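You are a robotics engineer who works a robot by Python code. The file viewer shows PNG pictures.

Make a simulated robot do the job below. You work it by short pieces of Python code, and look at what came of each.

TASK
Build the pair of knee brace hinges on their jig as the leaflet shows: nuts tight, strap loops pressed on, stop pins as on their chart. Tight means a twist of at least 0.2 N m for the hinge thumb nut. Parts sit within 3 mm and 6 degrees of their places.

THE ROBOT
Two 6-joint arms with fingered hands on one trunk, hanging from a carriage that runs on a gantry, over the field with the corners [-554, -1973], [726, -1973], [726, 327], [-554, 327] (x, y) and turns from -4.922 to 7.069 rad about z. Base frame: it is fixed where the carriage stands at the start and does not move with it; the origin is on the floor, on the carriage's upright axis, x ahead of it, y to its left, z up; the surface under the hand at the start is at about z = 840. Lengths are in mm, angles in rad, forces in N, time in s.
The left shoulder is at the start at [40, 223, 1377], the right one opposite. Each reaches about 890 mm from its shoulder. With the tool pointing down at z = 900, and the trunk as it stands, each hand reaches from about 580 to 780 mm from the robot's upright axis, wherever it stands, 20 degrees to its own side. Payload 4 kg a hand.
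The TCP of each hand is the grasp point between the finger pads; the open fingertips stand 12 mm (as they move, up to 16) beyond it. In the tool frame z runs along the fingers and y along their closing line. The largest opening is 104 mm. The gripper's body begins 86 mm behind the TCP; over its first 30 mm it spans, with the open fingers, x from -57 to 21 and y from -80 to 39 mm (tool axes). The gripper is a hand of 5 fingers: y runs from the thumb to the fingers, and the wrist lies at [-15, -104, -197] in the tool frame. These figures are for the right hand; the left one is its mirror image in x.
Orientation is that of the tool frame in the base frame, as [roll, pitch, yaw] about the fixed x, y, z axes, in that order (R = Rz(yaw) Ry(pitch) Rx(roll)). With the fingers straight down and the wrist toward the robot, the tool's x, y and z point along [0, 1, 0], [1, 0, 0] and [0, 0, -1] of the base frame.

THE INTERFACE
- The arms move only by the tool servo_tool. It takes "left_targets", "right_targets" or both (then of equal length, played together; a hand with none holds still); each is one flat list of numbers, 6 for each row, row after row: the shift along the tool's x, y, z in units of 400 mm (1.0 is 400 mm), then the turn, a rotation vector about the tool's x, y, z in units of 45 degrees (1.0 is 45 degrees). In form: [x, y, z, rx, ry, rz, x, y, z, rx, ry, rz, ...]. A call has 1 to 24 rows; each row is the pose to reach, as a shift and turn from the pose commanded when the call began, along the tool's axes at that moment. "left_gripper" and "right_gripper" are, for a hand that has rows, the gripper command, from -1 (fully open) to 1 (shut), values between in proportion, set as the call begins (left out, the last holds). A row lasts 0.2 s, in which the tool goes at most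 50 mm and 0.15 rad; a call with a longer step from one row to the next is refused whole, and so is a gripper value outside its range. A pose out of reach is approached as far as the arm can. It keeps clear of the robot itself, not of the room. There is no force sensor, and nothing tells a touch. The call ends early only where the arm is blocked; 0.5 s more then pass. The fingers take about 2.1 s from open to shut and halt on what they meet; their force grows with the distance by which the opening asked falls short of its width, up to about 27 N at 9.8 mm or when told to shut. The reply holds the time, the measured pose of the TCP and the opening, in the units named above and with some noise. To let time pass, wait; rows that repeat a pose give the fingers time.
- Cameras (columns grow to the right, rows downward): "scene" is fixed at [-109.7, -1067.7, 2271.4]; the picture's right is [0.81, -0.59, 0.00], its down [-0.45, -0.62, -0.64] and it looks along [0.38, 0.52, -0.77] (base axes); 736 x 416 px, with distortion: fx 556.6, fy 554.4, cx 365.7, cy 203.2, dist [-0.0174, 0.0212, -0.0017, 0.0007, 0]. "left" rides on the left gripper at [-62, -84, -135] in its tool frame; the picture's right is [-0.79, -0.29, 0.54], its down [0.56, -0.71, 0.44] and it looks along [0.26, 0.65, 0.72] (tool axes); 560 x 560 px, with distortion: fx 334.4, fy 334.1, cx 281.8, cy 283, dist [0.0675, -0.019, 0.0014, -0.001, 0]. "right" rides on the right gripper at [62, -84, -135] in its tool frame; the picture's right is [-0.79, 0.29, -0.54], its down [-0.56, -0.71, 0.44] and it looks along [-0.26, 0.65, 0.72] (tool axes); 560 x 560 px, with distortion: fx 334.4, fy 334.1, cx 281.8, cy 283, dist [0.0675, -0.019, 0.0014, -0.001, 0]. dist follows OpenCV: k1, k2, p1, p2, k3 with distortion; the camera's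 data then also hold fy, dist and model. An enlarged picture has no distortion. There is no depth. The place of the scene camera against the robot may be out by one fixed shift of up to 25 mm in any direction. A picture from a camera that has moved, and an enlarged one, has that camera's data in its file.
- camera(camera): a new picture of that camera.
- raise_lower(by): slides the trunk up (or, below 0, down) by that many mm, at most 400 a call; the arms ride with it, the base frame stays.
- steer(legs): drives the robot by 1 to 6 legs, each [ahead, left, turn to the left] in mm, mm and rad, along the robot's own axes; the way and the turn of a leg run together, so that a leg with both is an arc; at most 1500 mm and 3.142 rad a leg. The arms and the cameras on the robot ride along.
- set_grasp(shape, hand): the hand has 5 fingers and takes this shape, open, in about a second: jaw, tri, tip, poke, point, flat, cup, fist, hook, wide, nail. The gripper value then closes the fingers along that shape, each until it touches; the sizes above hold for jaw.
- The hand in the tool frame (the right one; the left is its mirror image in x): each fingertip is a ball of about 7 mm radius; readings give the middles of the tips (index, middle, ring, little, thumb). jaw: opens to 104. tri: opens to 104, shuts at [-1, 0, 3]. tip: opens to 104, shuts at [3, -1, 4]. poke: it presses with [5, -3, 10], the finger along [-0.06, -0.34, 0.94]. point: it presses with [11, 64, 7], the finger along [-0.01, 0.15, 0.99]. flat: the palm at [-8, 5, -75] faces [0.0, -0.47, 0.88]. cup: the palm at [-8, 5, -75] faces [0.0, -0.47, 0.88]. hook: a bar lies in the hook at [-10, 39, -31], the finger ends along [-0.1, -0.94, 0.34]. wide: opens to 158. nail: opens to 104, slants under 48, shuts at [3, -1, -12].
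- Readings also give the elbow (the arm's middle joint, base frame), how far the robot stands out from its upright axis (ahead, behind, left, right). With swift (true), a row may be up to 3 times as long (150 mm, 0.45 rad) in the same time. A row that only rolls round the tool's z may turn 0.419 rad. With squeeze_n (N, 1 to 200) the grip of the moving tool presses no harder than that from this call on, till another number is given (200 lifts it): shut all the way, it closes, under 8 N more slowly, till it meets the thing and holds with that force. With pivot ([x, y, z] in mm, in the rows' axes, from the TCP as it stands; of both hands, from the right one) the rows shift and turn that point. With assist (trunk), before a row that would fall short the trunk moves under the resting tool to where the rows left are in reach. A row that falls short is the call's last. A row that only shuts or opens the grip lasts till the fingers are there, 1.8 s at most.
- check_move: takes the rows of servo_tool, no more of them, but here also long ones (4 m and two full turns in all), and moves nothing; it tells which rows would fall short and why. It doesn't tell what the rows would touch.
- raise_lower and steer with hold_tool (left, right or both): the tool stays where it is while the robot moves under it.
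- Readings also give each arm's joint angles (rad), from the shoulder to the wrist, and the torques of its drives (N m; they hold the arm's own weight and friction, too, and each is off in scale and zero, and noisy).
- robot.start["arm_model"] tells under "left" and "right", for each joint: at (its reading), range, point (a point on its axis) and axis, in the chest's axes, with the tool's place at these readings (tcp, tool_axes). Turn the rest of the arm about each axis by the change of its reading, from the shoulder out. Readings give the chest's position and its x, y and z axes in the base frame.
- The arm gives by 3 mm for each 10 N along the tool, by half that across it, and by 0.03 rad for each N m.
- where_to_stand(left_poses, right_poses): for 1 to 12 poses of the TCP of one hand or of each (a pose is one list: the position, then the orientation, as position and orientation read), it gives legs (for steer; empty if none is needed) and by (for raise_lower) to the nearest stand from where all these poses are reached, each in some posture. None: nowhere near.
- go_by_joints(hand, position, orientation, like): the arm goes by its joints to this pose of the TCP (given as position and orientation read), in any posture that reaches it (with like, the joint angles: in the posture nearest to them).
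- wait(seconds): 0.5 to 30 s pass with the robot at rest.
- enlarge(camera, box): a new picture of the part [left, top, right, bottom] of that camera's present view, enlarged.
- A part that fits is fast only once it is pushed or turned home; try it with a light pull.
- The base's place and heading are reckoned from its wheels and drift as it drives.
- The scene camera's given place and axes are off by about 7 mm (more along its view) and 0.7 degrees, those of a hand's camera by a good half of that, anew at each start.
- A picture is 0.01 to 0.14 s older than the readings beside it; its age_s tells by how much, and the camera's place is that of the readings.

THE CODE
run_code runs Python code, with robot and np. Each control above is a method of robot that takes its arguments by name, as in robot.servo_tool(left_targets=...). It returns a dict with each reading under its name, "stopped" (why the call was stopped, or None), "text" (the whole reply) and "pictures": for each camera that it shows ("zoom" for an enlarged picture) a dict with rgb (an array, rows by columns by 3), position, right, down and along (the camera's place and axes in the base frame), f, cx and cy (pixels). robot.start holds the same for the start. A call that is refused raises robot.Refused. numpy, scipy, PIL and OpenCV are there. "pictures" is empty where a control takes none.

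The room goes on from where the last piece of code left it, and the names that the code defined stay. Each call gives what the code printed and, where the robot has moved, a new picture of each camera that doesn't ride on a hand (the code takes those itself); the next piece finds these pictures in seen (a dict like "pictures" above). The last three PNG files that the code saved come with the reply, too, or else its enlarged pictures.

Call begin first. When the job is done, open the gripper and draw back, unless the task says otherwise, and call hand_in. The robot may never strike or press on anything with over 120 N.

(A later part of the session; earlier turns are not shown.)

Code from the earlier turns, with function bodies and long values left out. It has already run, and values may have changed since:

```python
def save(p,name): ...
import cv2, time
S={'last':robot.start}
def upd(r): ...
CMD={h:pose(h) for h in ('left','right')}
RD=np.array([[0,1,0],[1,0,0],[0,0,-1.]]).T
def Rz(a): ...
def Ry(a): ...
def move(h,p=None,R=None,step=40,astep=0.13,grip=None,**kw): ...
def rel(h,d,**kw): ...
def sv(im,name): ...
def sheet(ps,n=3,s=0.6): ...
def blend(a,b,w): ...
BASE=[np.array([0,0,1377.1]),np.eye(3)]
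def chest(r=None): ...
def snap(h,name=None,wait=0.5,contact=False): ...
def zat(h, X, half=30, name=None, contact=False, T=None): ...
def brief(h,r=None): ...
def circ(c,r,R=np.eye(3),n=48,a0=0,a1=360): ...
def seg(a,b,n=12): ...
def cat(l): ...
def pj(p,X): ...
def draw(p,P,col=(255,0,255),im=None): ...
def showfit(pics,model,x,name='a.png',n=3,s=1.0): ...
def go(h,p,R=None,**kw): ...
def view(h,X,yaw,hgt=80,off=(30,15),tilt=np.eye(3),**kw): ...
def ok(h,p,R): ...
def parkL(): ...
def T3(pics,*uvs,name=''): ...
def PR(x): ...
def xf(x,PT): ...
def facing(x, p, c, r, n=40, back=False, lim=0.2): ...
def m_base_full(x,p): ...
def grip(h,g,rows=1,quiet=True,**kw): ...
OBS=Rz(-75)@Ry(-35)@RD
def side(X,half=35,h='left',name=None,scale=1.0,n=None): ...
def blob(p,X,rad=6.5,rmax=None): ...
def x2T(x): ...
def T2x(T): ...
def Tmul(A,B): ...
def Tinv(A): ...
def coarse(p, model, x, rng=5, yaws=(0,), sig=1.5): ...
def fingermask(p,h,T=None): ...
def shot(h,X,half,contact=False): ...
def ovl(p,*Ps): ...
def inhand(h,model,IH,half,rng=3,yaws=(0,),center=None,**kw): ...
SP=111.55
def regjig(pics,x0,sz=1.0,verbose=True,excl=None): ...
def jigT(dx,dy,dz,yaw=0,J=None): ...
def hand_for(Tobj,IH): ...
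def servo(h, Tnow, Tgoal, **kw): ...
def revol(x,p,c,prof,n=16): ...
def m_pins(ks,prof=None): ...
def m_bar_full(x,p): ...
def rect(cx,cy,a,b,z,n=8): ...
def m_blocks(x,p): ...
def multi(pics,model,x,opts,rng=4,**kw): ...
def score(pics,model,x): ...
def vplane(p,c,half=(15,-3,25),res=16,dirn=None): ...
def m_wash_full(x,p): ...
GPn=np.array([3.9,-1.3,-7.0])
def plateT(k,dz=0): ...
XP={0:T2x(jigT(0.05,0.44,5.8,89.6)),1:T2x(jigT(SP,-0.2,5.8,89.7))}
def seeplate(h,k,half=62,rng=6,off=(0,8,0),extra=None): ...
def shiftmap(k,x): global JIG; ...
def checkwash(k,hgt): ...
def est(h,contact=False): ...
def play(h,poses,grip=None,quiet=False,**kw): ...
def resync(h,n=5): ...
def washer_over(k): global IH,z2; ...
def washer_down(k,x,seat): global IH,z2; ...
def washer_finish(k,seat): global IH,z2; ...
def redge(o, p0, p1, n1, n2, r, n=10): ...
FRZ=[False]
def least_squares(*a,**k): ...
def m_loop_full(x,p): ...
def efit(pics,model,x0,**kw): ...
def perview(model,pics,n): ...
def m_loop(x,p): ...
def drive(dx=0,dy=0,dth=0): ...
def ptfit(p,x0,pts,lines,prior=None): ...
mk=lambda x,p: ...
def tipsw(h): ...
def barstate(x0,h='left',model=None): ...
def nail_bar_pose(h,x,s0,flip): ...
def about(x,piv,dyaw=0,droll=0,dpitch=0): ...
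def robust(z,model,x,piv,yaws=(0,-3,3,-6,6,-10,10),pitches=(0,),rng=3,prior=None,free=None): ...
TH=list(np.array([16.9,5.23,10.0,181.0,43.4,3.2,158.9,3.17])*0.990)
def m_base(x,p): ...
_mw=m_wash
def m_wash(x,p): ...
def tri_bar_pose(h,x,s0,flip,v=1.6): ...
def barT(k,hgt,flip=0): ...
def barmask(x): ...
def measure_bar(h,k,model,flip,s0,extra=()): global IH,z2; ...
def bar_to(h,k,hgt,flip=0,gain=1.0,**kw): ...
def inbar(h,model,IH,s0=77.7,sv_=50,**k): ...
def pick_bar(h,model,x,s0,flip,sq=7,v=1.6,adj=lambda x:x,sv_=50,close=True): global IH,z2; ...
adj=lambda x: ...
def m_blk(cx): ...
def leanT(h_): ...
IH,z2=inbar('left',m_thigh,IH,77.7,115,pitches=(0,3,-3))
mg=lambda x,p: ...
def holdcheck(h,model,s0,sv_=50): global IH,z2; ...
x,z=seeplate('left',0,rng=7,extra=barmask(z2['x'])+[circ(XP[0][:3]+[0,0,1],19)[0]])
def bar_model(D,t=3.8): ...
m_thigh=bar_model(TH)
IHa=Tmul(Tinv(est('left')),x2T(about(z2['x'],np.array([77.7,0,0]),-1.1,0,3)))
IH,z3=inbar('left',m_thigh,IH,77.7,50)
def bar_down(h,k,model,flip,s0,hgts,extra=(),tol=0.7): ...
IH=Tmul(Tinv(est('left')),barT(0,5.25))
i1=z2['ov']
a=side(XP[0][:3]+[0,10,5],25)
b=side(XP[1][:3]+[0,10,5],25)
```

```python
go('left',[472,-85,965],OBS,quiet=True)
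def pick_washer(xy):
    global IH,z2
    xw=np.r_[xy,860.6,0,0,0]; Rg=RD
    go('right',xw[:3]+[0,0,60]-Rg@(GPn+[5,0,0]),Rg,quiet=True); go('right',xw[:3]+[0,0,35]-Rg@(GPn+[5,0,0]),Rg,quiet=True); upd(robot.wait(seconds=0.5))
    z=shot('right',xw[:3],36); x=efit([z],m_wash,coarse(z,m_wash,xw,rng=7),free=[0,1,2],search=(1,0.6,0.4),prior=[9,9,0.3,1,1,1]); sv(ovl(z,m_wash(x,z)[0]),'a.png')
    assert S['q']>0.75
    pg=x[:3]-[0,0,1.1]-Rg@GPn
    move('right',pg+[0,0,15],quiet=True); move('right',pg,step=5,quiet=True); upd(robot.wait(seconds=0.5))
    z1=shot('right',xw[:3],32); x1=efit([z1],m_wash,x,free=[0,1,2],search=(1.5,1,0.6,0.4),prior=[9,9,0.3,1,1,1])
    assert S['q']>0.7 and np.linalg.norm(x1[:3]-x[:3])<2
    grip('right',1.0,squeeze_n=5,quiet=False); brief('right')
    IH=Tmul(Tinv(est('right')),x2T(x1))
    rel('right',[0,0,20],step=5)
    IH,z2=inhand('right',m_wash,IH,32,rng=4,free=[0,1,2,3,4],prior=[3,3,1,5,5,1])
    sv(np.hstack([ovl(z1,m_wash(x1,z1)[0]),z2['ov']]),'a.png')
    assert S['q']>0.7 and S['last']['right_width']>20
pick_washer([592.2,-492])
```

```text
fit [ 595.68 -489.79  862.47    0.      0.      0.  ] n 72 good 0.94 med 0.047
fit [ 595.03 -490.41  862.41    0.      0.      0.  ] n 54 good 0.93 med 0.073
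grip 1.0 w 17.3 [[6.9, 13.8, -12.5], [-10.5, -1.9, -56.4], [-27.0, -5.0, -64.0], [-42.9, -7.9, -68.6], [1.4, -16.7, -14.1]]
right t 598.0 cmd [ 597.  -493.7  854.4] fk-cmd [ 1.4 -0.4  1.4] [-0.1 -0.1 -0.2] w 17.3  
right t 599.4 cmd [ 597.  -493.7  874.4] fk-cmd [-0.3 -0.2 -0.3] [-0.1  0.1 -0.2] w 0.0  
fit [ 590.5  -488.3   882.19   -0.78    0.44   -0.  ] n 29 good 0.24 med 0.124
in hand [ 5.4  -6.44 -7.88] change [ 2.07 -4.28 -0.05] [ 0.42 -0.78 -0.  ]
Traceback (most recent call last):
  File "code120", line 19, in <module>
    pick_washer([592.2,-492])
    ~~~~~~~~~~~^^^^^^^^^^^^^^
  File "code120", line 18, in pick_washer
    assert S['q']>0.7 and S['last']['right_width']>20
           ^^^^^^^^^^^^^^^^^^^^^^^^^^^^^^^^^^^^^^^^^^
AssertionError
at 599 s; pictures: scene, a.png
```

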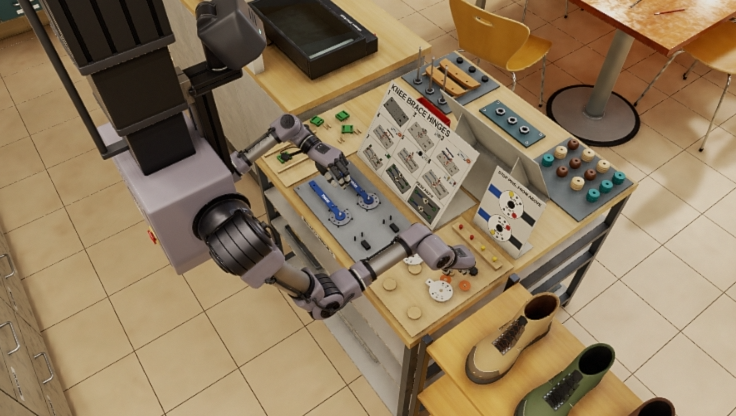

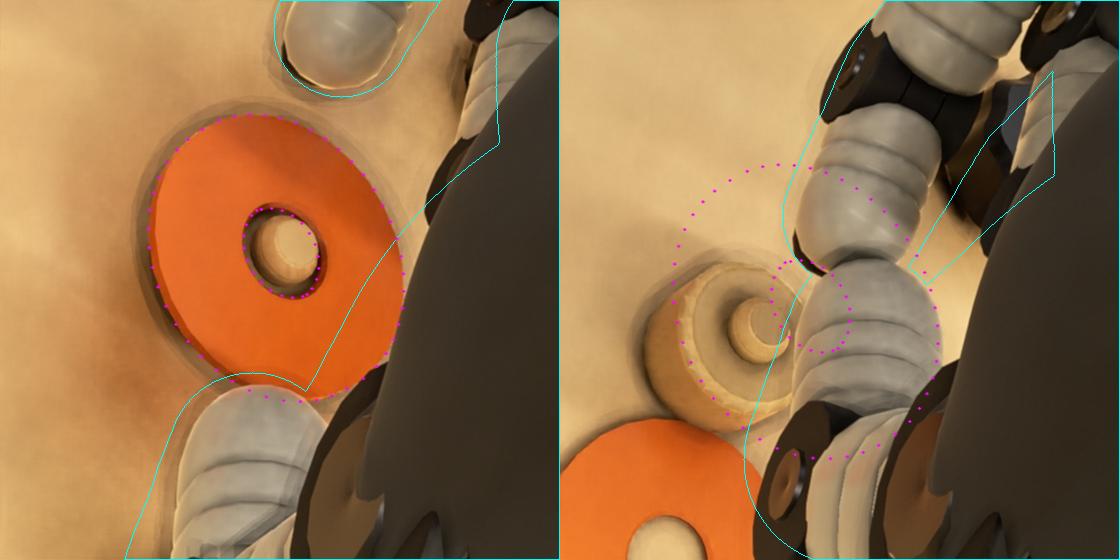

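```python
m_wash=_mw
grip('right',0.2)
go('right',[560,-520,925],RD); upd(robot.wait(seconds=0.5))
z=shot('right',[565,-485,850],70); s=side([565,-485,855],50)
sv(np.hstack([z['rgb'],s['up']]),'a.png')
```

```text
right t 602.4 cmd [ 560. -520.  925.] fk-cmd [-0.1  0.1 -0. ] [-0.3 -0.  -0.2] w 40.5
at 603 s; pictures: scene, a.png
```

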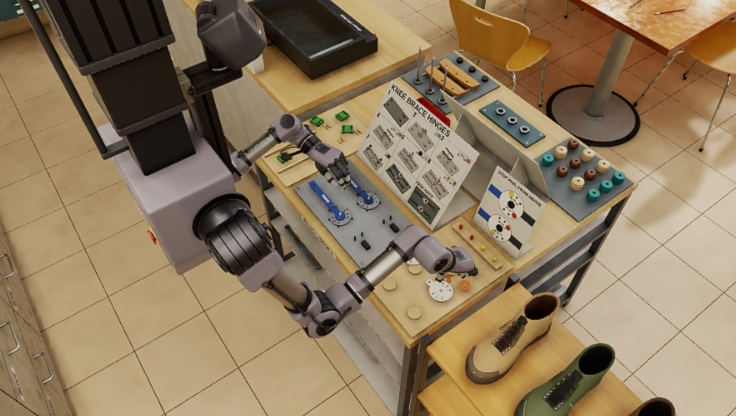

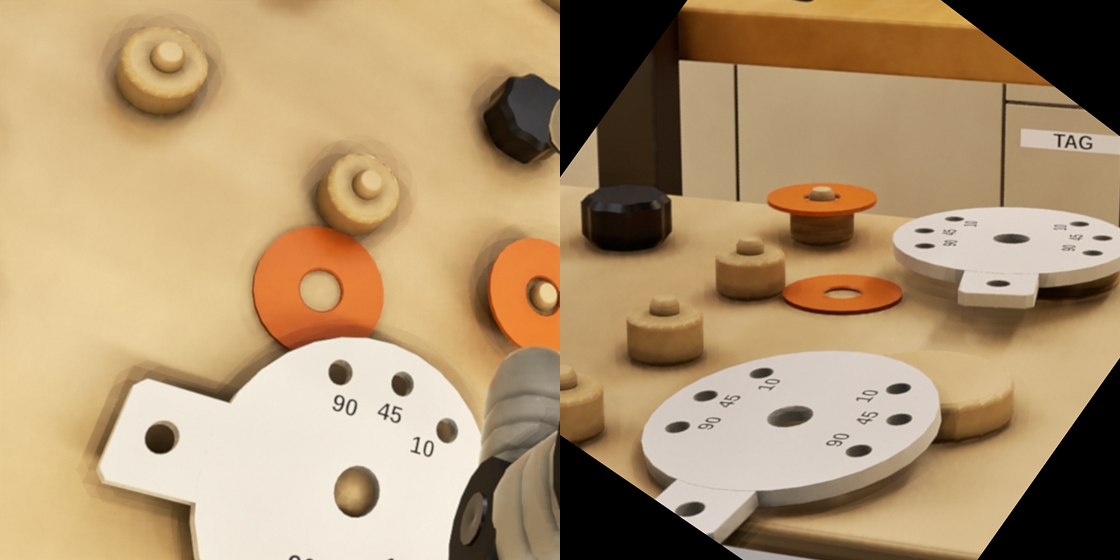

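```python
def pick_washer(xy,close=True):
    global IH,z2
    xw=np.r_[xy,860.3,0,0,0]; Rg=RD
    go('right',xw[:3]+[0,0,60]-Rg@(GPn+[5,0,0]),Rg,quiet=True); go('right',xw[:3]+[0,0,35]-Rg@(GPn+[5,0,0]),Rg,quiet=True); upd(robot.wait(seconds=0.5))
    z=shot('right',xw[:3],36); x=efit([z],m_wash,coarse(z,m_wash,xw,rng=7),free=[0,1,2],search=(1,0.6,0.4),prior=[9,9,0.3,1,1,1]); sv(ovl(z,m_wash(x,z)[0]),'a.png')
    assert S['q']>0.75
    pg=x[:3]-[0,0,0.9]-Rg@GPn
    move('right',pg+[0,0,15],quiet=True); move('right',pg,step=5); upd(robot.wait(seconds=0.5))
    z1=shot('right',xw[:3],32); x1=efit([z1],m_wash,x,free=[0,1,2],search=(1.5,1,0.6,0.4),prior=[9,9,0.3,1,1,1])
    s=zat('left',x1[:3]+[0,0,3],20); xs=efit([s],m_wash,coarse(s,m_wash,x1,rng=6),free=[0,2],search=(1,0.6,0.4))
    sv(ovl(z1,m_wash(x1,z1)[0]),'a.png'); sv(vplane(s,xs[:3],(40,-16,20),14),'b.png'); return x1
x1=pick_washer([595.2,-549])
```

```text
fit [ 596.44 -549.19  861.42    0.      0.      0.  ] n 68 good 0.94 med 0.05
right t 606.3 cmd [ 597.7 -553.1  853.5] fk-cmd [ 0.1 -0.9 -0. ] [-0.2  0.1 -0.2] w 40.5  
fit [ 595.16 -548.91  860.64    0.      0.      0.  ] n 55 good 0.93 med 0.054
fit [ 593.1  -546.62  860.69    0.      0.      0.  ] n 72 good 0.69 med 0.074
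at 607 s; pictures: scene, a.png, b.png
```

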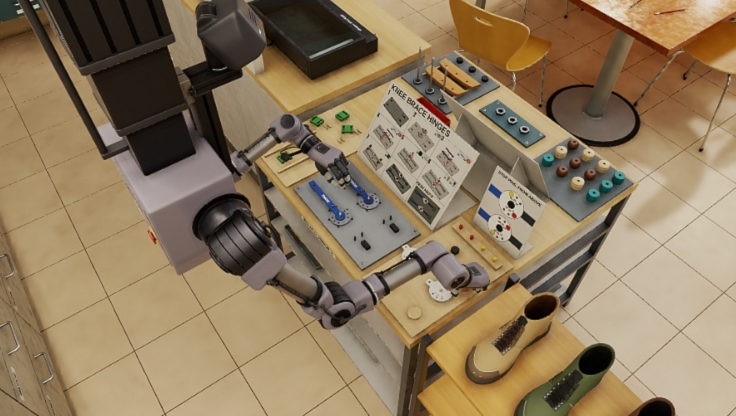

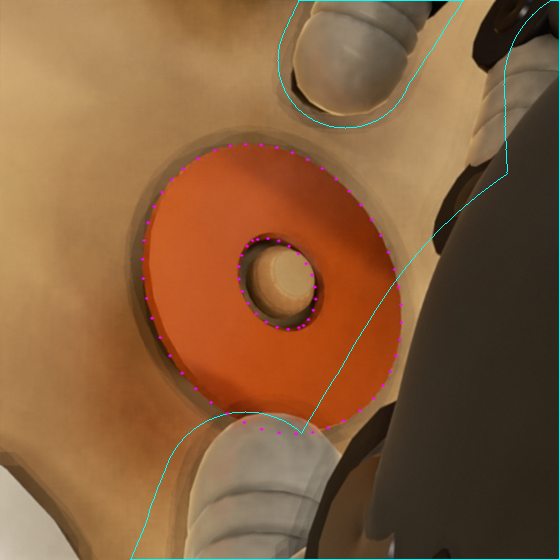

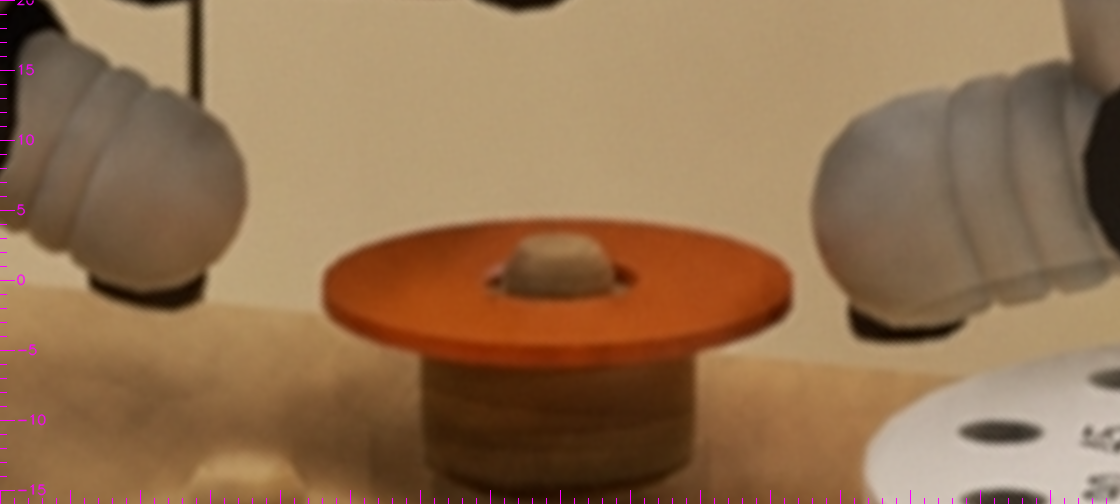

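```python
rel('right',[-1.5,0.3,-1.3],quiet=True)
grip('right',1.0,squeeze_n=5,quiet=False); brief('right')
assert S['last']['right_width']>22
IH=Tmul(Tinv(est('right')),x2T(x1))
rel('right',[0,0,20],step=5)
IH,z2=inhand('right',m_wash,IH,32,rng=4,free=[0,1,2,3,4],prior=[3,3,1,5,5,1])
sv(z2['ov'],'a.png')
assert S['q']>0.7 and S['last']['right_width']>20
move('right',[560,-500,915],step=15,quiet=True)
drive(0,375)
def washer_over(k):
    global IH,z2
    go('right',XP[k][:3]+[0,0,34]-RD@IH[0],RD,step=15); upd(robot.wait(seconds=0.5))
    IH,z2=inhand('right',m_wash,IH,32,rng=2,free=[0,1,2,3,4],prior=[3,3,0.5,5,5,1])
    x,z=seeplate('right',k,rng=7,extra=[xf(z2['x'],circ([0,0,0],19))[0]]+barmask(T2x(barT(k,5.25))))
    sv(np.hstack([z2['ov'],z['ov']]),'b.png'); return x
XP[1][:3]=XP[0][:3]+[SP,-0.6,0]
x=washer_over(1)
```

```text
grip 1.0 w 26.7 [[8.3, 18.3, -12.3], [-9.7, -2.5, -56.6], [-26.7, -5.3, -63.9], [-42.0, -7.7, -69.0], [0.1, -22.1, -13.2]]
right t 609.5 cmd [ 596.2 -552.8  852.2] fk-cmd [ 0.2 -1.5  1.6] [-0.2 -0.  -0.2] w 26.7  
right t 610.7 cmd [ 596.2 -552.8  872.2] fk-cmd [-0.3 -2.3  0.5] [-0.3  0.  -0.3] w 26.0  
fit [ 594.59 -549.16  879.32   -3.31   -0.13   -0.01] n 50 good 0.98 med 0.045
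in hand [ 3.96 -1.6  -7.02] change [-0.14 -0.49  1.15] [-0.14 -3.29  0.  ]
base [   1.5  189.6 1377.1] -0.01
right t 616.1 cmd [ 556.8 -124.8  885.7] fk-cmd [ 0.2 -1.2  0.4] [-0.2  0.  -0.1] w 24.9  
fit [ 553.79 -120.77  892.63   -2.97   -2.42    0.01] n 48 good 0.96 med 0.055
in hand [ 4.28 -3.   -6.95] change [ 0.32 -1.4   0.08] [-2.3   0.33 -0.01]
fit [ 557.29 -121.73  858.82    0.      0.     89.8 ] n 65 good 1.0 med 0.027
at 617 s; pictures: scene, a.png, b.png
```

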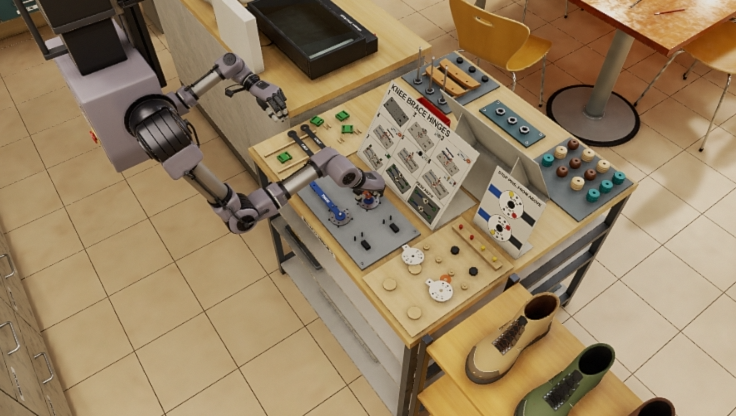

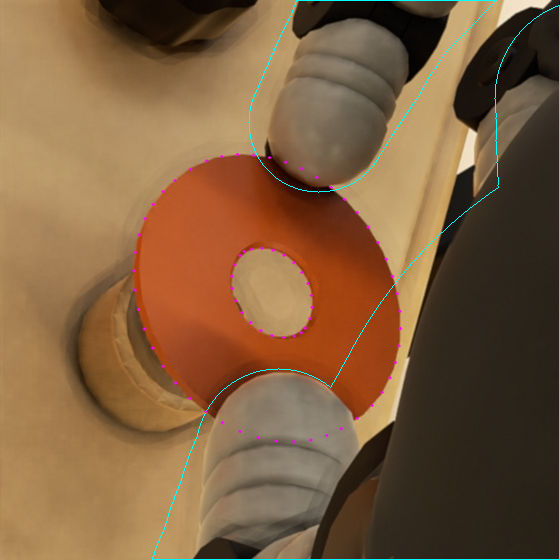

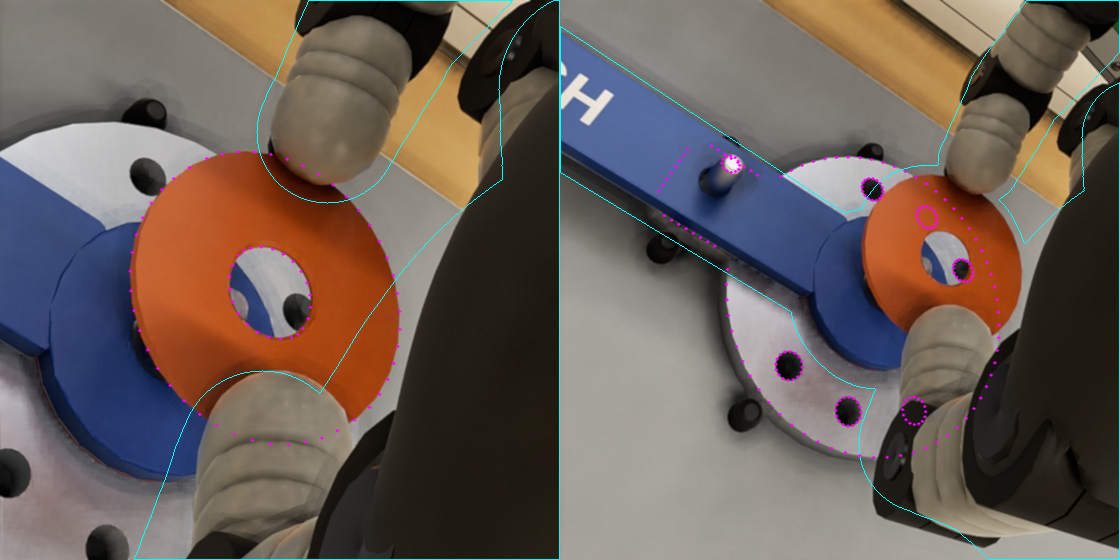

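```python
def checkwash(k,hgt):
    z=shot('right',XP[k][:3]+[0,5,0],50)
    s=side(XP[k][:3]+[0,0,8],20)
    sv(np.hstack([z['rgb'],s['up']]),'a.png')
def washer_put(k,x,seat):
    shiftmap(k,x)
    servo('right',x2T(z2['x']),(XP[k][:3]+[0,0,26],Rz(z2['x'][5])),step=4,quiet=True)
    rel('right',[0,0,-8.5],step=3,quiet=True); upd(robot.wait(seconds=0.5))
    washer_finish(k,seat)
washer_put(1,x,5.0)
```

```text
map shift [ 2.12 -0.86  0.12]
in hand [ 4.47 -2.31 -6.98] change [ 0.19  0.69 -0.04] [ 1.69 -0.07  0.09]
fit [ 556.91 -121.55  858.96    0.      0.     89.54] n 64 good 0.94 med 0.055
[ 1.207  0.043 17.492]
in hand [ 4.29 -2.37 -7.02] change [-0.17 -0.06 -0.03] [-0.04 -0.08 -0.  ]
fit [ 556.91 -122.05  858.52    0.      0.     89.83] n 68 good 0.85 med 0.038
[ 0.145  0.499 17.874]
in hand [ 4.3  -2.36 -7.02] change [0.01 0.01 0.  ] [ 0.05 -0.09  0.  ]
fit [ 557.34 -121.86  858.58    0.      0.     89.84] n 71 good 0.89 med 0.035
[-0.478 -0.316 17.821]
in hand [ 4.3  -2.35 -7.01] change [0.   0.01 0.  ] [ 0.05 -0.07  0.  ]
fit [ 557.61 -121.64  858.54    0.      0.     89.86] n 69 good 0.88 med 0.032
[-0.417 -0.315 17.861]
Traceback (most recent call last):
  File "code124", line 11, in <module>
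    washer_put(1,x,5.0)
    ~~~~~~~~~~^^^^^^^^^
  File "code124", line 10, in washer_put
    washer_finish(k,seat)
    ~~~~~~~~~~~~~^^^^^^^^
  File "code71", line 10, in washer_finish
    else: raise RuntimeError('not centred')
          ^^^^^^^^^^^^^^^^^^^^^^^^^^^^^^^^^
RuntimeError: not centred
at 623 s; pictures: scene, 1265_zoom.png, 1268_zoom.png, 1269_zoom.png
```

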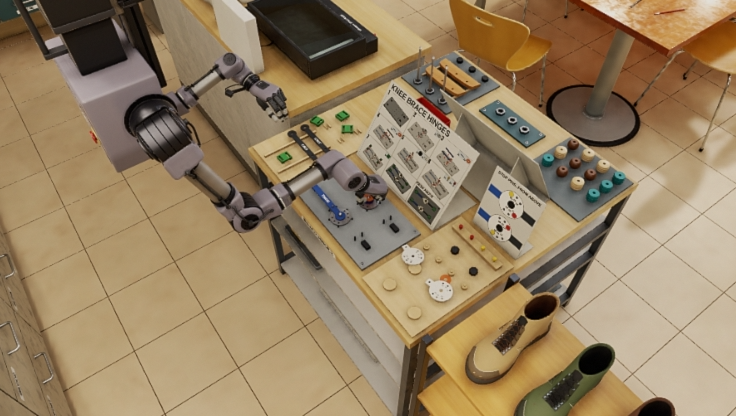

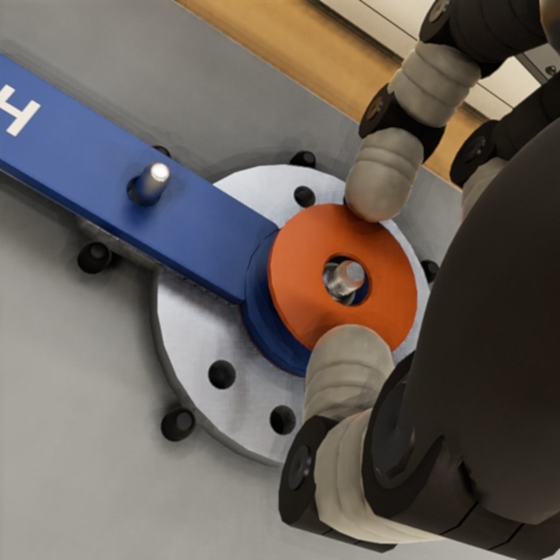

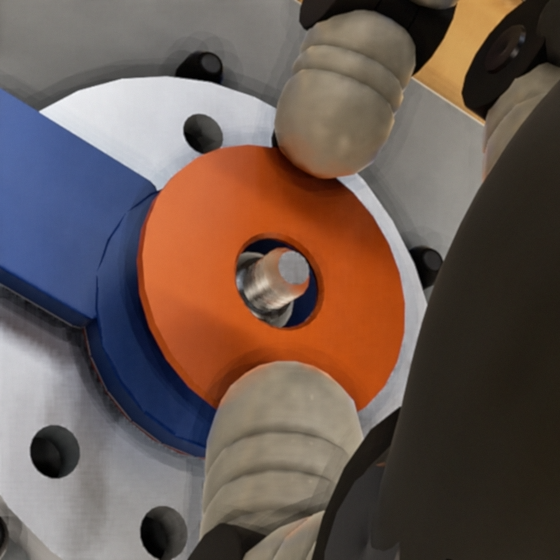

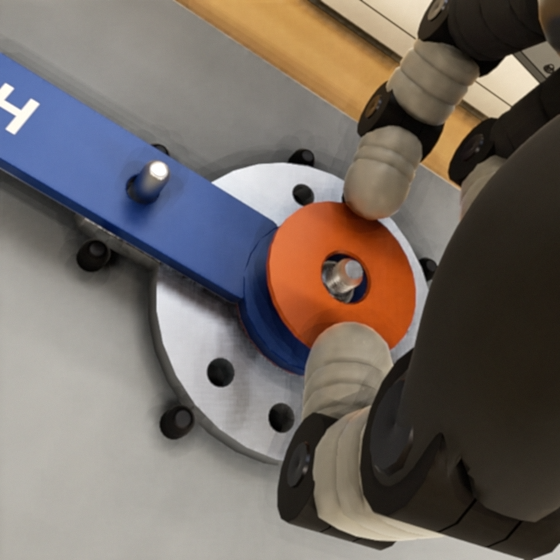

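```python
rel('right',[0,0,5.0+4.6-17.85],step=3)
grip('right',0.2)
rel('right',[0,0,35],step=8); upd(robot.wait(seconds=0.5))
checkwash(1,0)
def washer_finish(k,seat):
    global IH,z2
    for it in range(4):
        IH,z2=inhand('right',m_wash,IH,32,rng=0,free=[0,1,2,3,4],prior=[3,3,0.3,1,1,1],verbose=False)
        x,z=seeplate('right',k,rng=0,extra=[xf(z2['x'],circ([0,0,0],19))[0]]+barmask(T2x(barT(k,5.25))))
        d=z2['x'][:3]-x[:3]; print(d)
        if np.hypot(*d[:2])<0.7: break
        rel('right',[-0.8*d[0],-0.8*d[1],0],quiet=True); upd(robot.wait(seconds=0.5))
    else: raise RuntimeError('not centred')
    rel('right',[-0.6*d[0],-0.6*d[1],seat+4.6-d[2]],step=3)
    grip('right',0.2)
    rel('right',[0,0,35],step=8); upd(robot.wait(seconds=0.5))
    checkwash(k,seat+1.4)
```

```text
right t 623.7 cmd [ 559.6 -125.4  860.8] fk-cmd [ 0.9 -1.5  0.5] [-0.1 -0.1 -0.2] w 24.8  
right t 627.1 cmd [ 559.6 -125.4  895.8] fk-cmd [ 0.8 -1.9  0.7] [-0.1 -0.2 -0.2] w 40.9
at 628 s; pictures: scene, a.png
```

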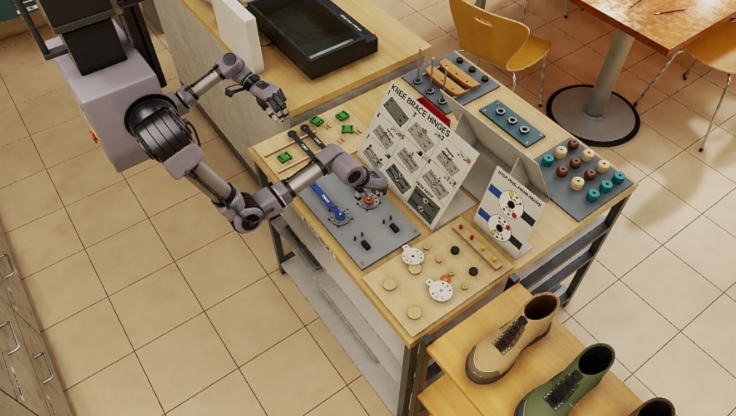

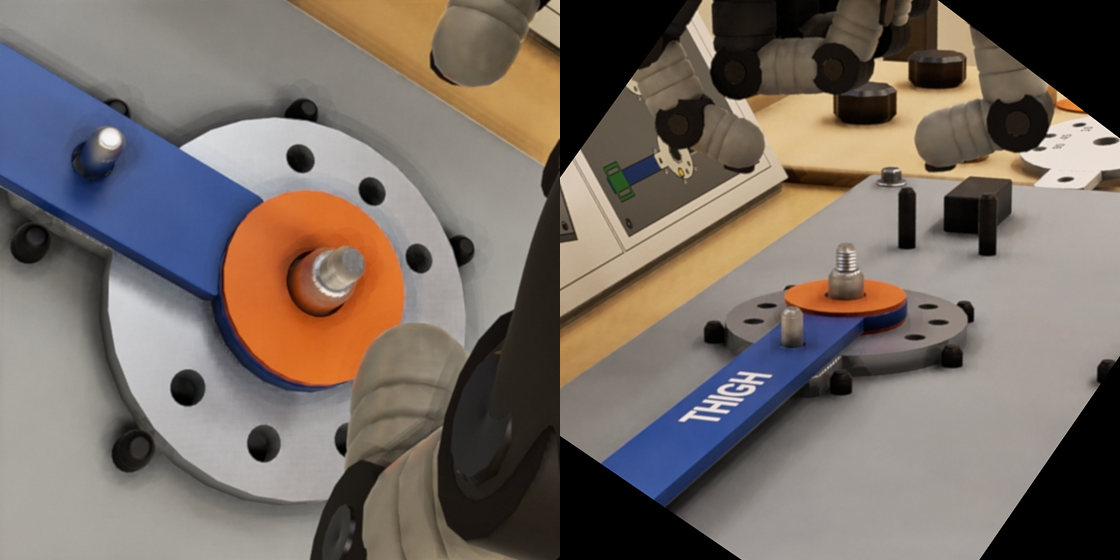

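```python
move('right',[540,-125,930],quiet=True)
drive(35,-385)
def m_cover_full(x,p):
    R_,rc,rh,hr,tx,rt,tw,tl=x[6:14]
    l=[circ([0,0,0],R_,n=60,a0=22,a1=338),circ([0,0,0],rc,n=20),circ([tx,0,0],rt,n=16),seg([35,tw,0],[49,tw,0],8),seg([35,-tw,0],[49,-tw,0],8),seg([tl,-7,0],[tl,7,0],8)]
    for a in (65,100,135,-65,-100,-135): l.append(circ([rh*np.cos(np.radians(a)),rh*np.sin(np.radians(a)),0],hr,n=16))
    return xf(x,cat(l))
VC=[]
for yaw in (10,92):
    view('right',[540,-512,855],yaw,80,off=(30,15)); VC.append(shot('right',[540,-512,855],72))
sv(sheet(VC,2,1),'a.png')
```

```text
base [  35.8 -195.9 1377.1] -0.11
at 636 s; pictures: scene, a.png
```

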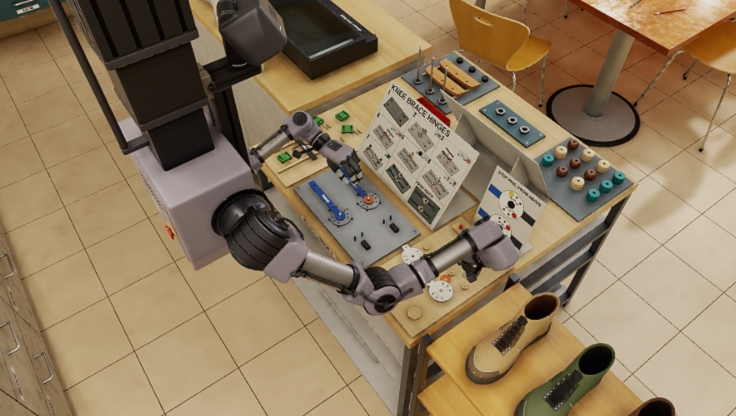

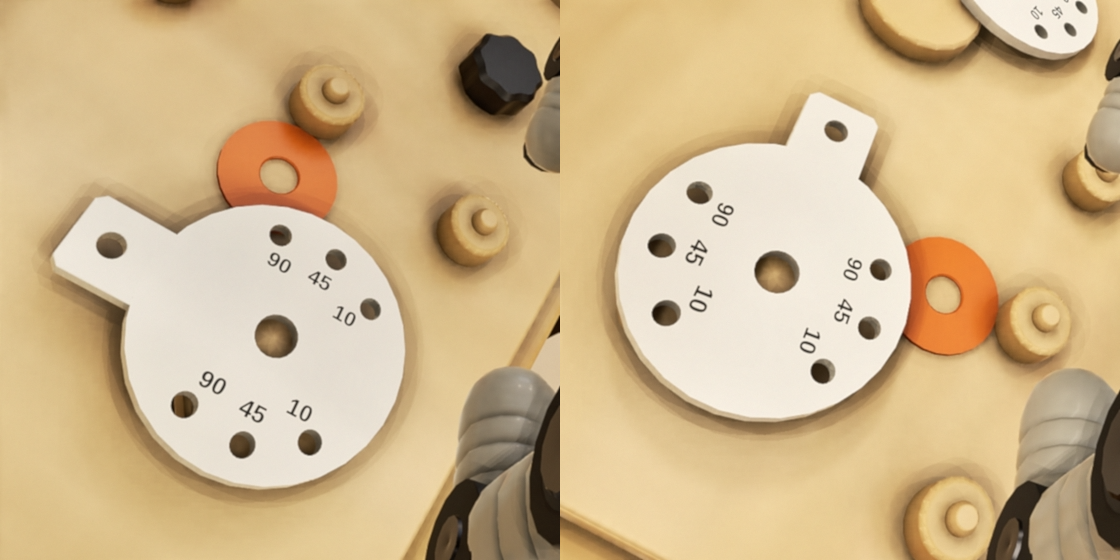

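```python
cc=T3(VC,(276,336),(216,272),name='cover'); ct=T3(VC,(111,245),(276,131),name='tab')
w3=T3(VC,(279,175),(383,294),name='washer'); s3=T3(VC,(337,89),(487,316),name='stand3'); s4=T3(VC,(487,220),(403,519),name='stand4')
mm=perview(m_cover_full,VC,14)
xc=efit(VC,mm,np.r_[cc,0,0,np.degrees(np.arctan2(*(ct-cc)[1::-1])),33.8,5.2,25.9,2.84,43.1,3.2,9.8,51.4,np.zeros(6)],free=[3,4,5,6,7,9,10,11,12,13]+list(range(14,20)),search=(1.5,1,0.6,0.4),prior=[1]*3+[9]*3+[3]*8+[1,1,3]*2)
z=VC[1]; zq=dict(z); zq['mask']=z['mask'].copy(); cv2.fillConvexPoly(zq['mask'],cv2.convexHull(pj(z,circ(xc[:3]+xc[17:20],35.5)[0]).astype(np.int32)),0)
xw=efit([zq],m_wash,np.r_[w3[:2],847.6,0,0,0],free=[0,1,2],search=(2,1,0.6,0.4),prior=[9,9,0.3,1,1,1])
sv(sheet([ovl(q,mm(xc,q)[0],m_wash(xw,q)[0]) for q in VC],2,1),'a.png')
```

```text
cover [ 526.19 -520.57  861.15] [0.37 0.37]
tab [ 517.86 -478.24  861.23] [0.24 0.24]
washer [ 567.94 -493.86  848.28] [0.45 0.45]
stand3 [ 594.03 -489.07  861.39] [0.3 0.3]
stand4 [ 594.62 -547.37  861.42] [0.51 0.51]
fit [ 526.19 -520.57  861.15    0.21    0.06  101.26   33.83    5.24   25.9     2.84   42.79    3.16   10.05   51.77   -0.2     0.35    1.39   -0.29   -0.66
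    1.45] n 432 good 0.98 med 0.031
fit [ 567.9  -493.58  847.64    0.      0.      0.  ] n 58 good 0.84 med 0.121
at 636 s; pictures: a.png
```

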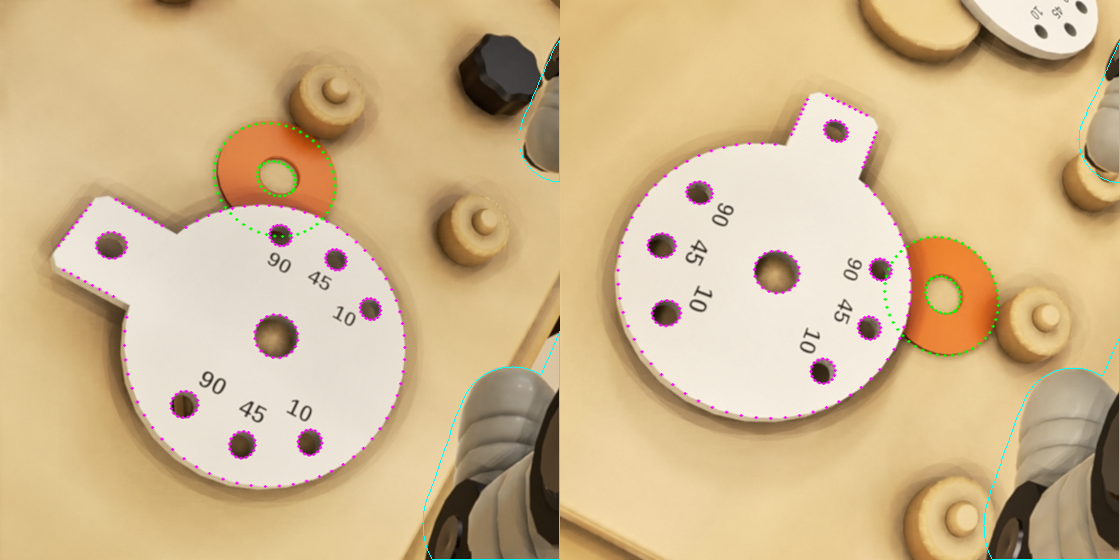

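```python
CV=[33.83,5.24,25.9,2.84,42.85,3.16,10.05,51.77]
def m_cover(x,p): return m_cover_full(np.r_[x[:6],CV],p)
xC2=xc[:6]+np.r_[xc[17:20],0,0,0]
def washsee(x0,half=34):
    z=shot('right',x0[:3],half); cv2.fillConvexPoly(z['mask'],cv2.convexHull(pj(z,np.vstack([circ(xC2[:3],35.5)[0],circ(xC2[:3]-[0,0,5],35.5)[0]])).astype(np.int32)),0)
    x=efit([z],m_wash,x0,free=[0,1,2],search=(2,1,0.6,0.4),prior=[9,9,0.3,1,1,1]); return x,z
Rg=Rz(92)@RD; pg=xw[:3]-Rg@GPn; pg[2]=842.4
go('right',pg+[0,0,40],Rg,quiet=True); move('right',pg+[0,0,24],step=8,quiet=True); upd(robot.wait(seconds=0.5))
x,z=washsee(xw); assert np.linalg.norm(x[:2]-xw[:2])<2.5
pg[:2]=(x[:3]-Rg@GPn)[:2]
move('right',pg+[0,0,4],step=4); move('right',pg+[0,0,1.5],step=2); move('right',pg,step=2); upd(robot.wait(seconds=0.5))
x1,z1=washsee(x); s=side(x[:3]+[0,0,10],30)
sv(np.hstack([ovl(z,m_wash(x,z)[0]),ovl(z1,m_wash(x1,z1)[0]),s['up']]),'a.png')
```

```text
fit [ 568.89 -492.57  847.62    0.      0.      0.  ] n 50 good 0.92 med 0.085
right t 639.3 cmd [ 572.7 -491.1  846.4] fk-cmd [ 0.5 -1.5  0.2] [ 0.2 -0.1 -0.3] w 41.0  
right t 640.1 cmd [ 572.7 -491.1  843.9] fk-cmd [ 0.4 -0.9  0.2] [ 0.2 -0.1 -0.3] w 41.0  
right t 640.5 cmd [ 572.7 -491.1  842.4] fk-cmd [ 0.5 -1.   1.3] [ 0.2 -0.1 -0.4] w 41.4  
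fit [ 568.47 -492.58  847.66    0.      0.      0.  ] n 40 good 0.88 med 0.09
at 641 s; pictures: scene, a.png
```

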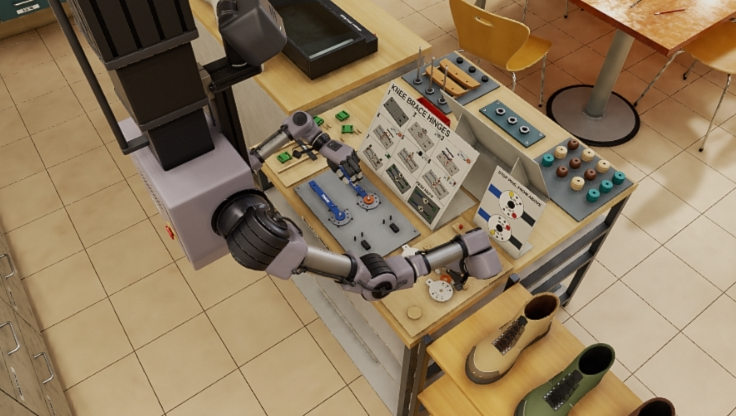

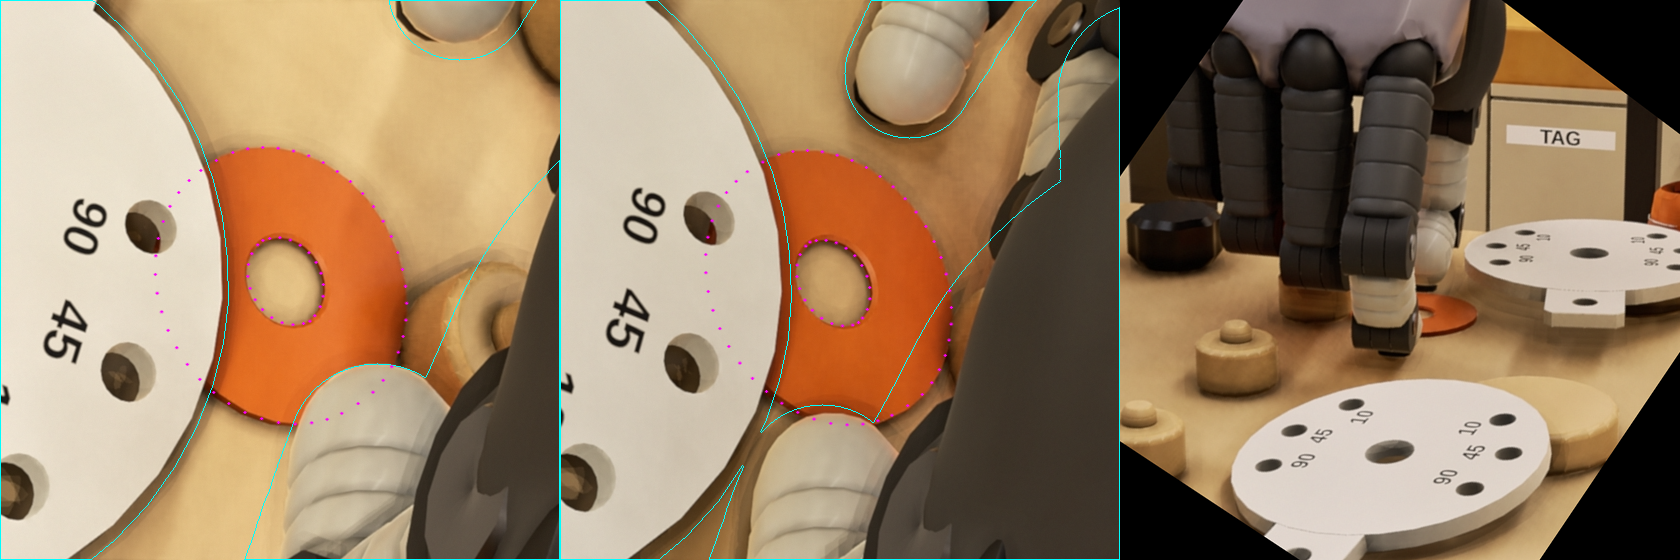

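```python
rel('right',[-0.5,0,-0.4],quiet=True)
grip('right',1.0,squeeze_n=5,quiet=False); brief('right')
assert S['last']['right_width']>22
rel('right',[-0.5,0.5,4],step=2,quiet=True); rel('right',[-2.5,10,0.5],step=3,quiet=True); rel('right',[0,0,24],step=6)
IH=(np.array([4.0,-2.0,-6.0]),Rg.T)
IH,z2=inhand('right',m_wash,IH,32,rng=3,free=[0,1,2,3,4],prior=[3,3,1,5,5,1])
sv(z2['ov'],'a.png')
assert S['q']>0.6 and S['last']['right_width']>20
move('right',[562,-495,912],step=12,quiet=True)
go('right',[560,-505,915],RD,quiet=True)
drive(-115,385)
x=washer_over(0)
```

```text
grip 1.0 w 25.5 [[8.5, 18.0, -11.6], [-11.1, -3.0, -56.4], [-27.7, -5.4, -63.7], [-42.3, -8.0, -68.6], [0.2, -22.5, -13.4]]
right t 643.9 cmd [ 572.2 -491.1  842. ] fk-cmd [ 0.  -1.   0.6] [ 0.2  0.1 -0.3] w 25.5  
right t 647.1 cmd [ 569.2 -480.6  870.5] fk-cmd [ 0.8 -0.8  0.4] [ 0.1 -0.2 -0.3] w 25.0  
fit [ 564.36 -482.51  876.36    0.5     0.11   -0.05] n 52 good 0.98 med 0.038
in hand [ 5.05 -1.58 -5.8 ] change [1.05 0.42 0.2 ] [-0.49  0.12  0.  ]
base [ -77.1  190.2 1377.1] -0.32
right t 655.6 cmd [ 447.3 -126.2  887. ] fk-cmd [-0.1 -1.3  0.1] [-0.1  0.1 -0.2] w 24.9  
fit [ 445.69 -121.34  892.9     0.37   -0.04  -92.03] n 52 good 0.94 med 0.047
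in hand [ 5.09 -1.67 -5.72] change [ 0.04 -0.09  0.08] [ 0.12 -0.14 -0.  ]
fit [ 444.3  -119.4   859.25    0.      0.     89.54] n 74 good 1.0 med 0.035
at 656 s; pictures: scene, a.png, b.png
```

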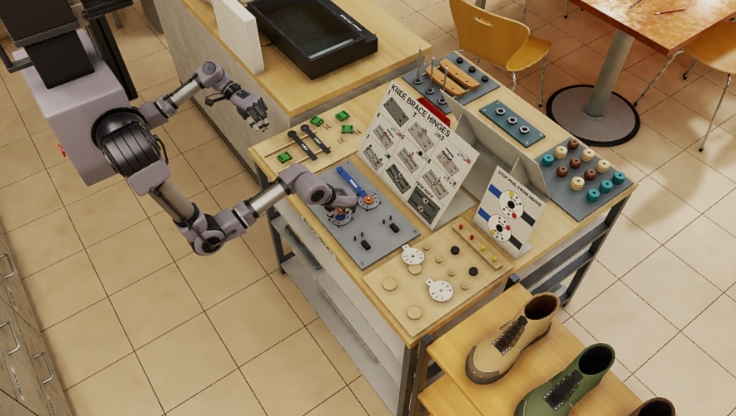

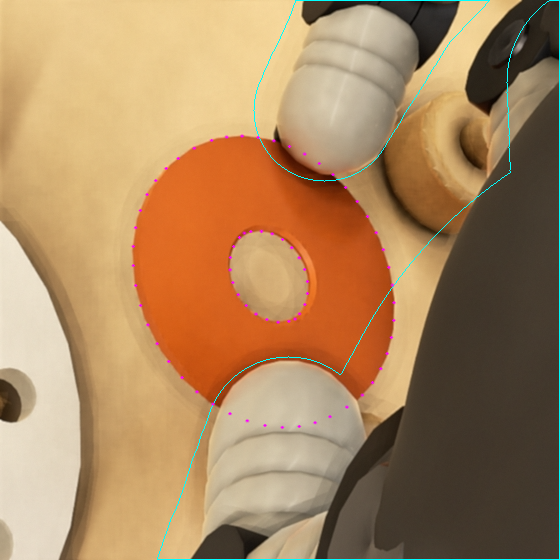

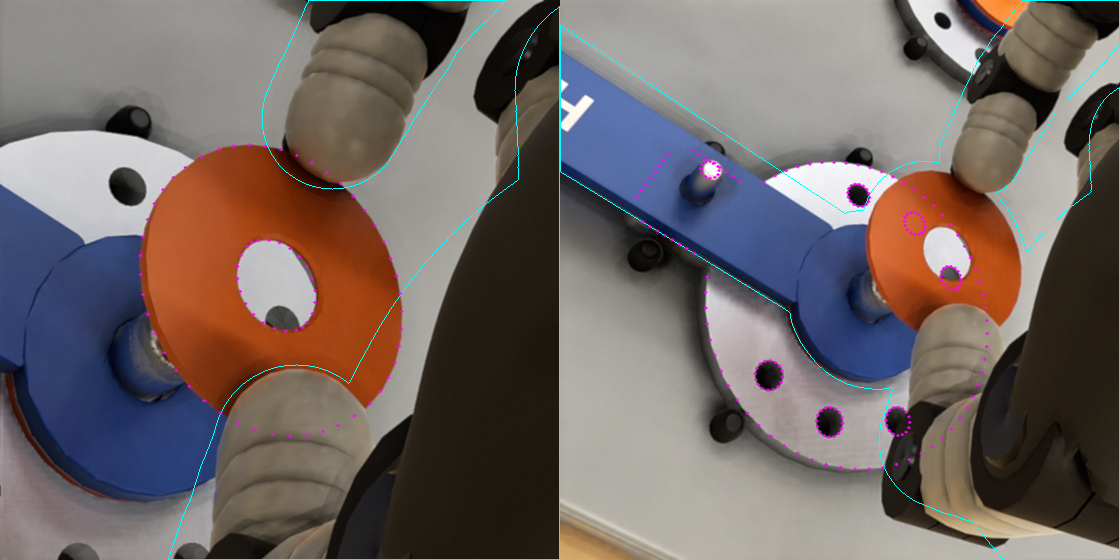

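```python
washer_put(0,x,5.0)
```

```text
map shift [-1.45  1.73  0.43]
in hand [ 5.07 -1.75 -5.78] change [-0.02 -0.08 -0.06] [-0.13 -0.24  0.  ]
fit [ 443.3  -119.41  858.7     0.      0.     89.63] n 62 good 1.0 med 0.029
[ 1.099 -0.025 18.133]
in hand [ 5.11 -1.75 -5.79] change [ 0.04 -0.   -0.  ] [ 0.07  0.12 -0.  ]
fit [ 443.11 -120.31  858.87    0.      0.     89.61] n 57 good 1.0 med 0.029
[ 0.452  1.184 17.914]
in hand [ 5.12 -1.75 -5.8 ] change [ 0.01  0.   -0.01] [-0.01  0.04 -0.  ]
fit [ 443.28 -120.44  858.79    0.      0.     89.64] n 62 good 1.0 med 0.031
[-0.236  0.28  17.881]
right t 662.1 cmd [ 444.8 -125.3  862.6] fk-cmd [ 1.5 -0.8  1.2] [-0.3 -0.3 -0.2] w 24.9  
right t 666.0 cmd [ 444.8 -125.3  897.6] fk-cmd [ 0.7 -1.   1. ] [-0.1  0.  -0.2] w 40.8
at 666 s; pictures: scene, a.png
```

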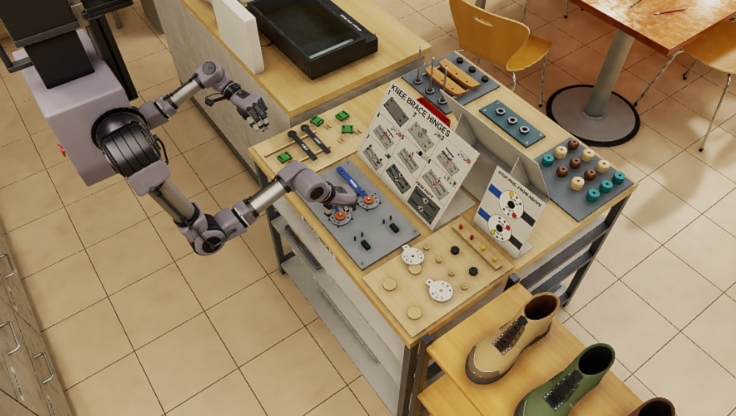

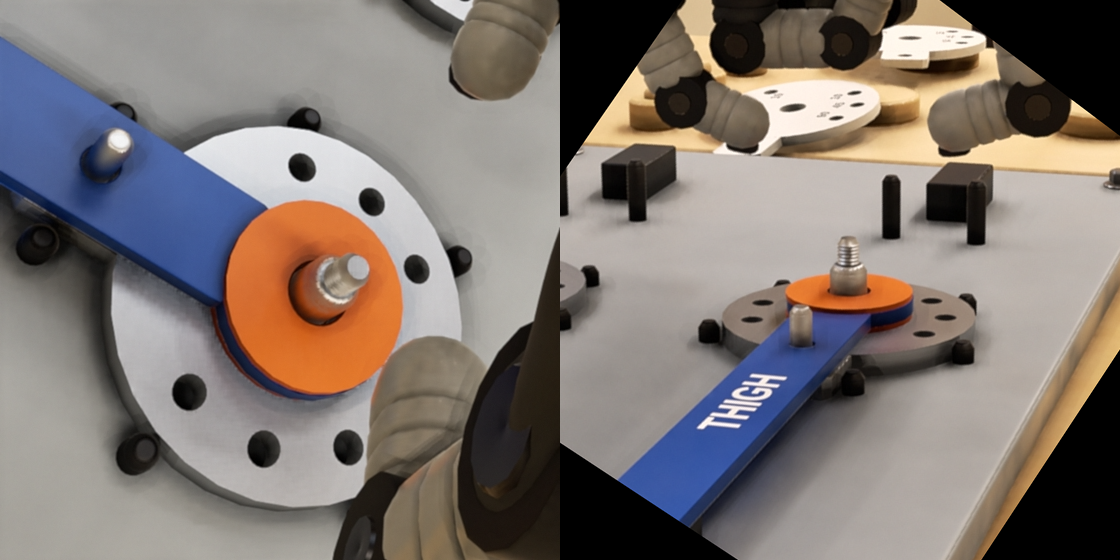

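```python
XP[0][:3]=[443.3,-120.4,858.7]; XP[1][:3]=[443.3+SP,-121,858.7]; XP[0][5]=89.6; XP[1][5]=89.8
go('right',[443,-110,960],RD,quiet=True); resync('right',4)
upd(robot.set_grasp(shape='tri',hand='right')); grip('right',0.33)
go('left',[395,300,1040],OBS,quiet=True)
drive(0,0,np.radians(25))
def goto(xy):
    d=BASE[1].T@(np.r_[xy,0]-BASE[0]*[1,1,0]); drive(d[0],d[1])
goto([-35,285])
for h in CMD: brief(h)
view('right',[570,235,864],0,90,off=(0,30))
z=shot('right',[560,240,864],105); save(z,'a.png')
```

```text
resync right [ 0.99 -0.47  0.88] [-0.2  -0.14 -0.21] read [-0.1  -1.5   0.34] [-0.2  -0.1  -0.22]
base [ -77.2  188.9 1377.1] 25.07
base [ -34.2  284.1 1377.1] 25.07
left t 676.7 cmd [ 345.2  585.8 1040. ] fk-cmd [ 1.1 -1.8 -0.2] [ 0.1 -0.1 -0. ] w 31.3  
right t 676.7 cmd [565.5 236.  960.9] fk-cmd [ 0.2 -0.6 -0.1] [-0.2  0.2  0. ] w 35.8
at 678 s; pictures: scene, a.png
```

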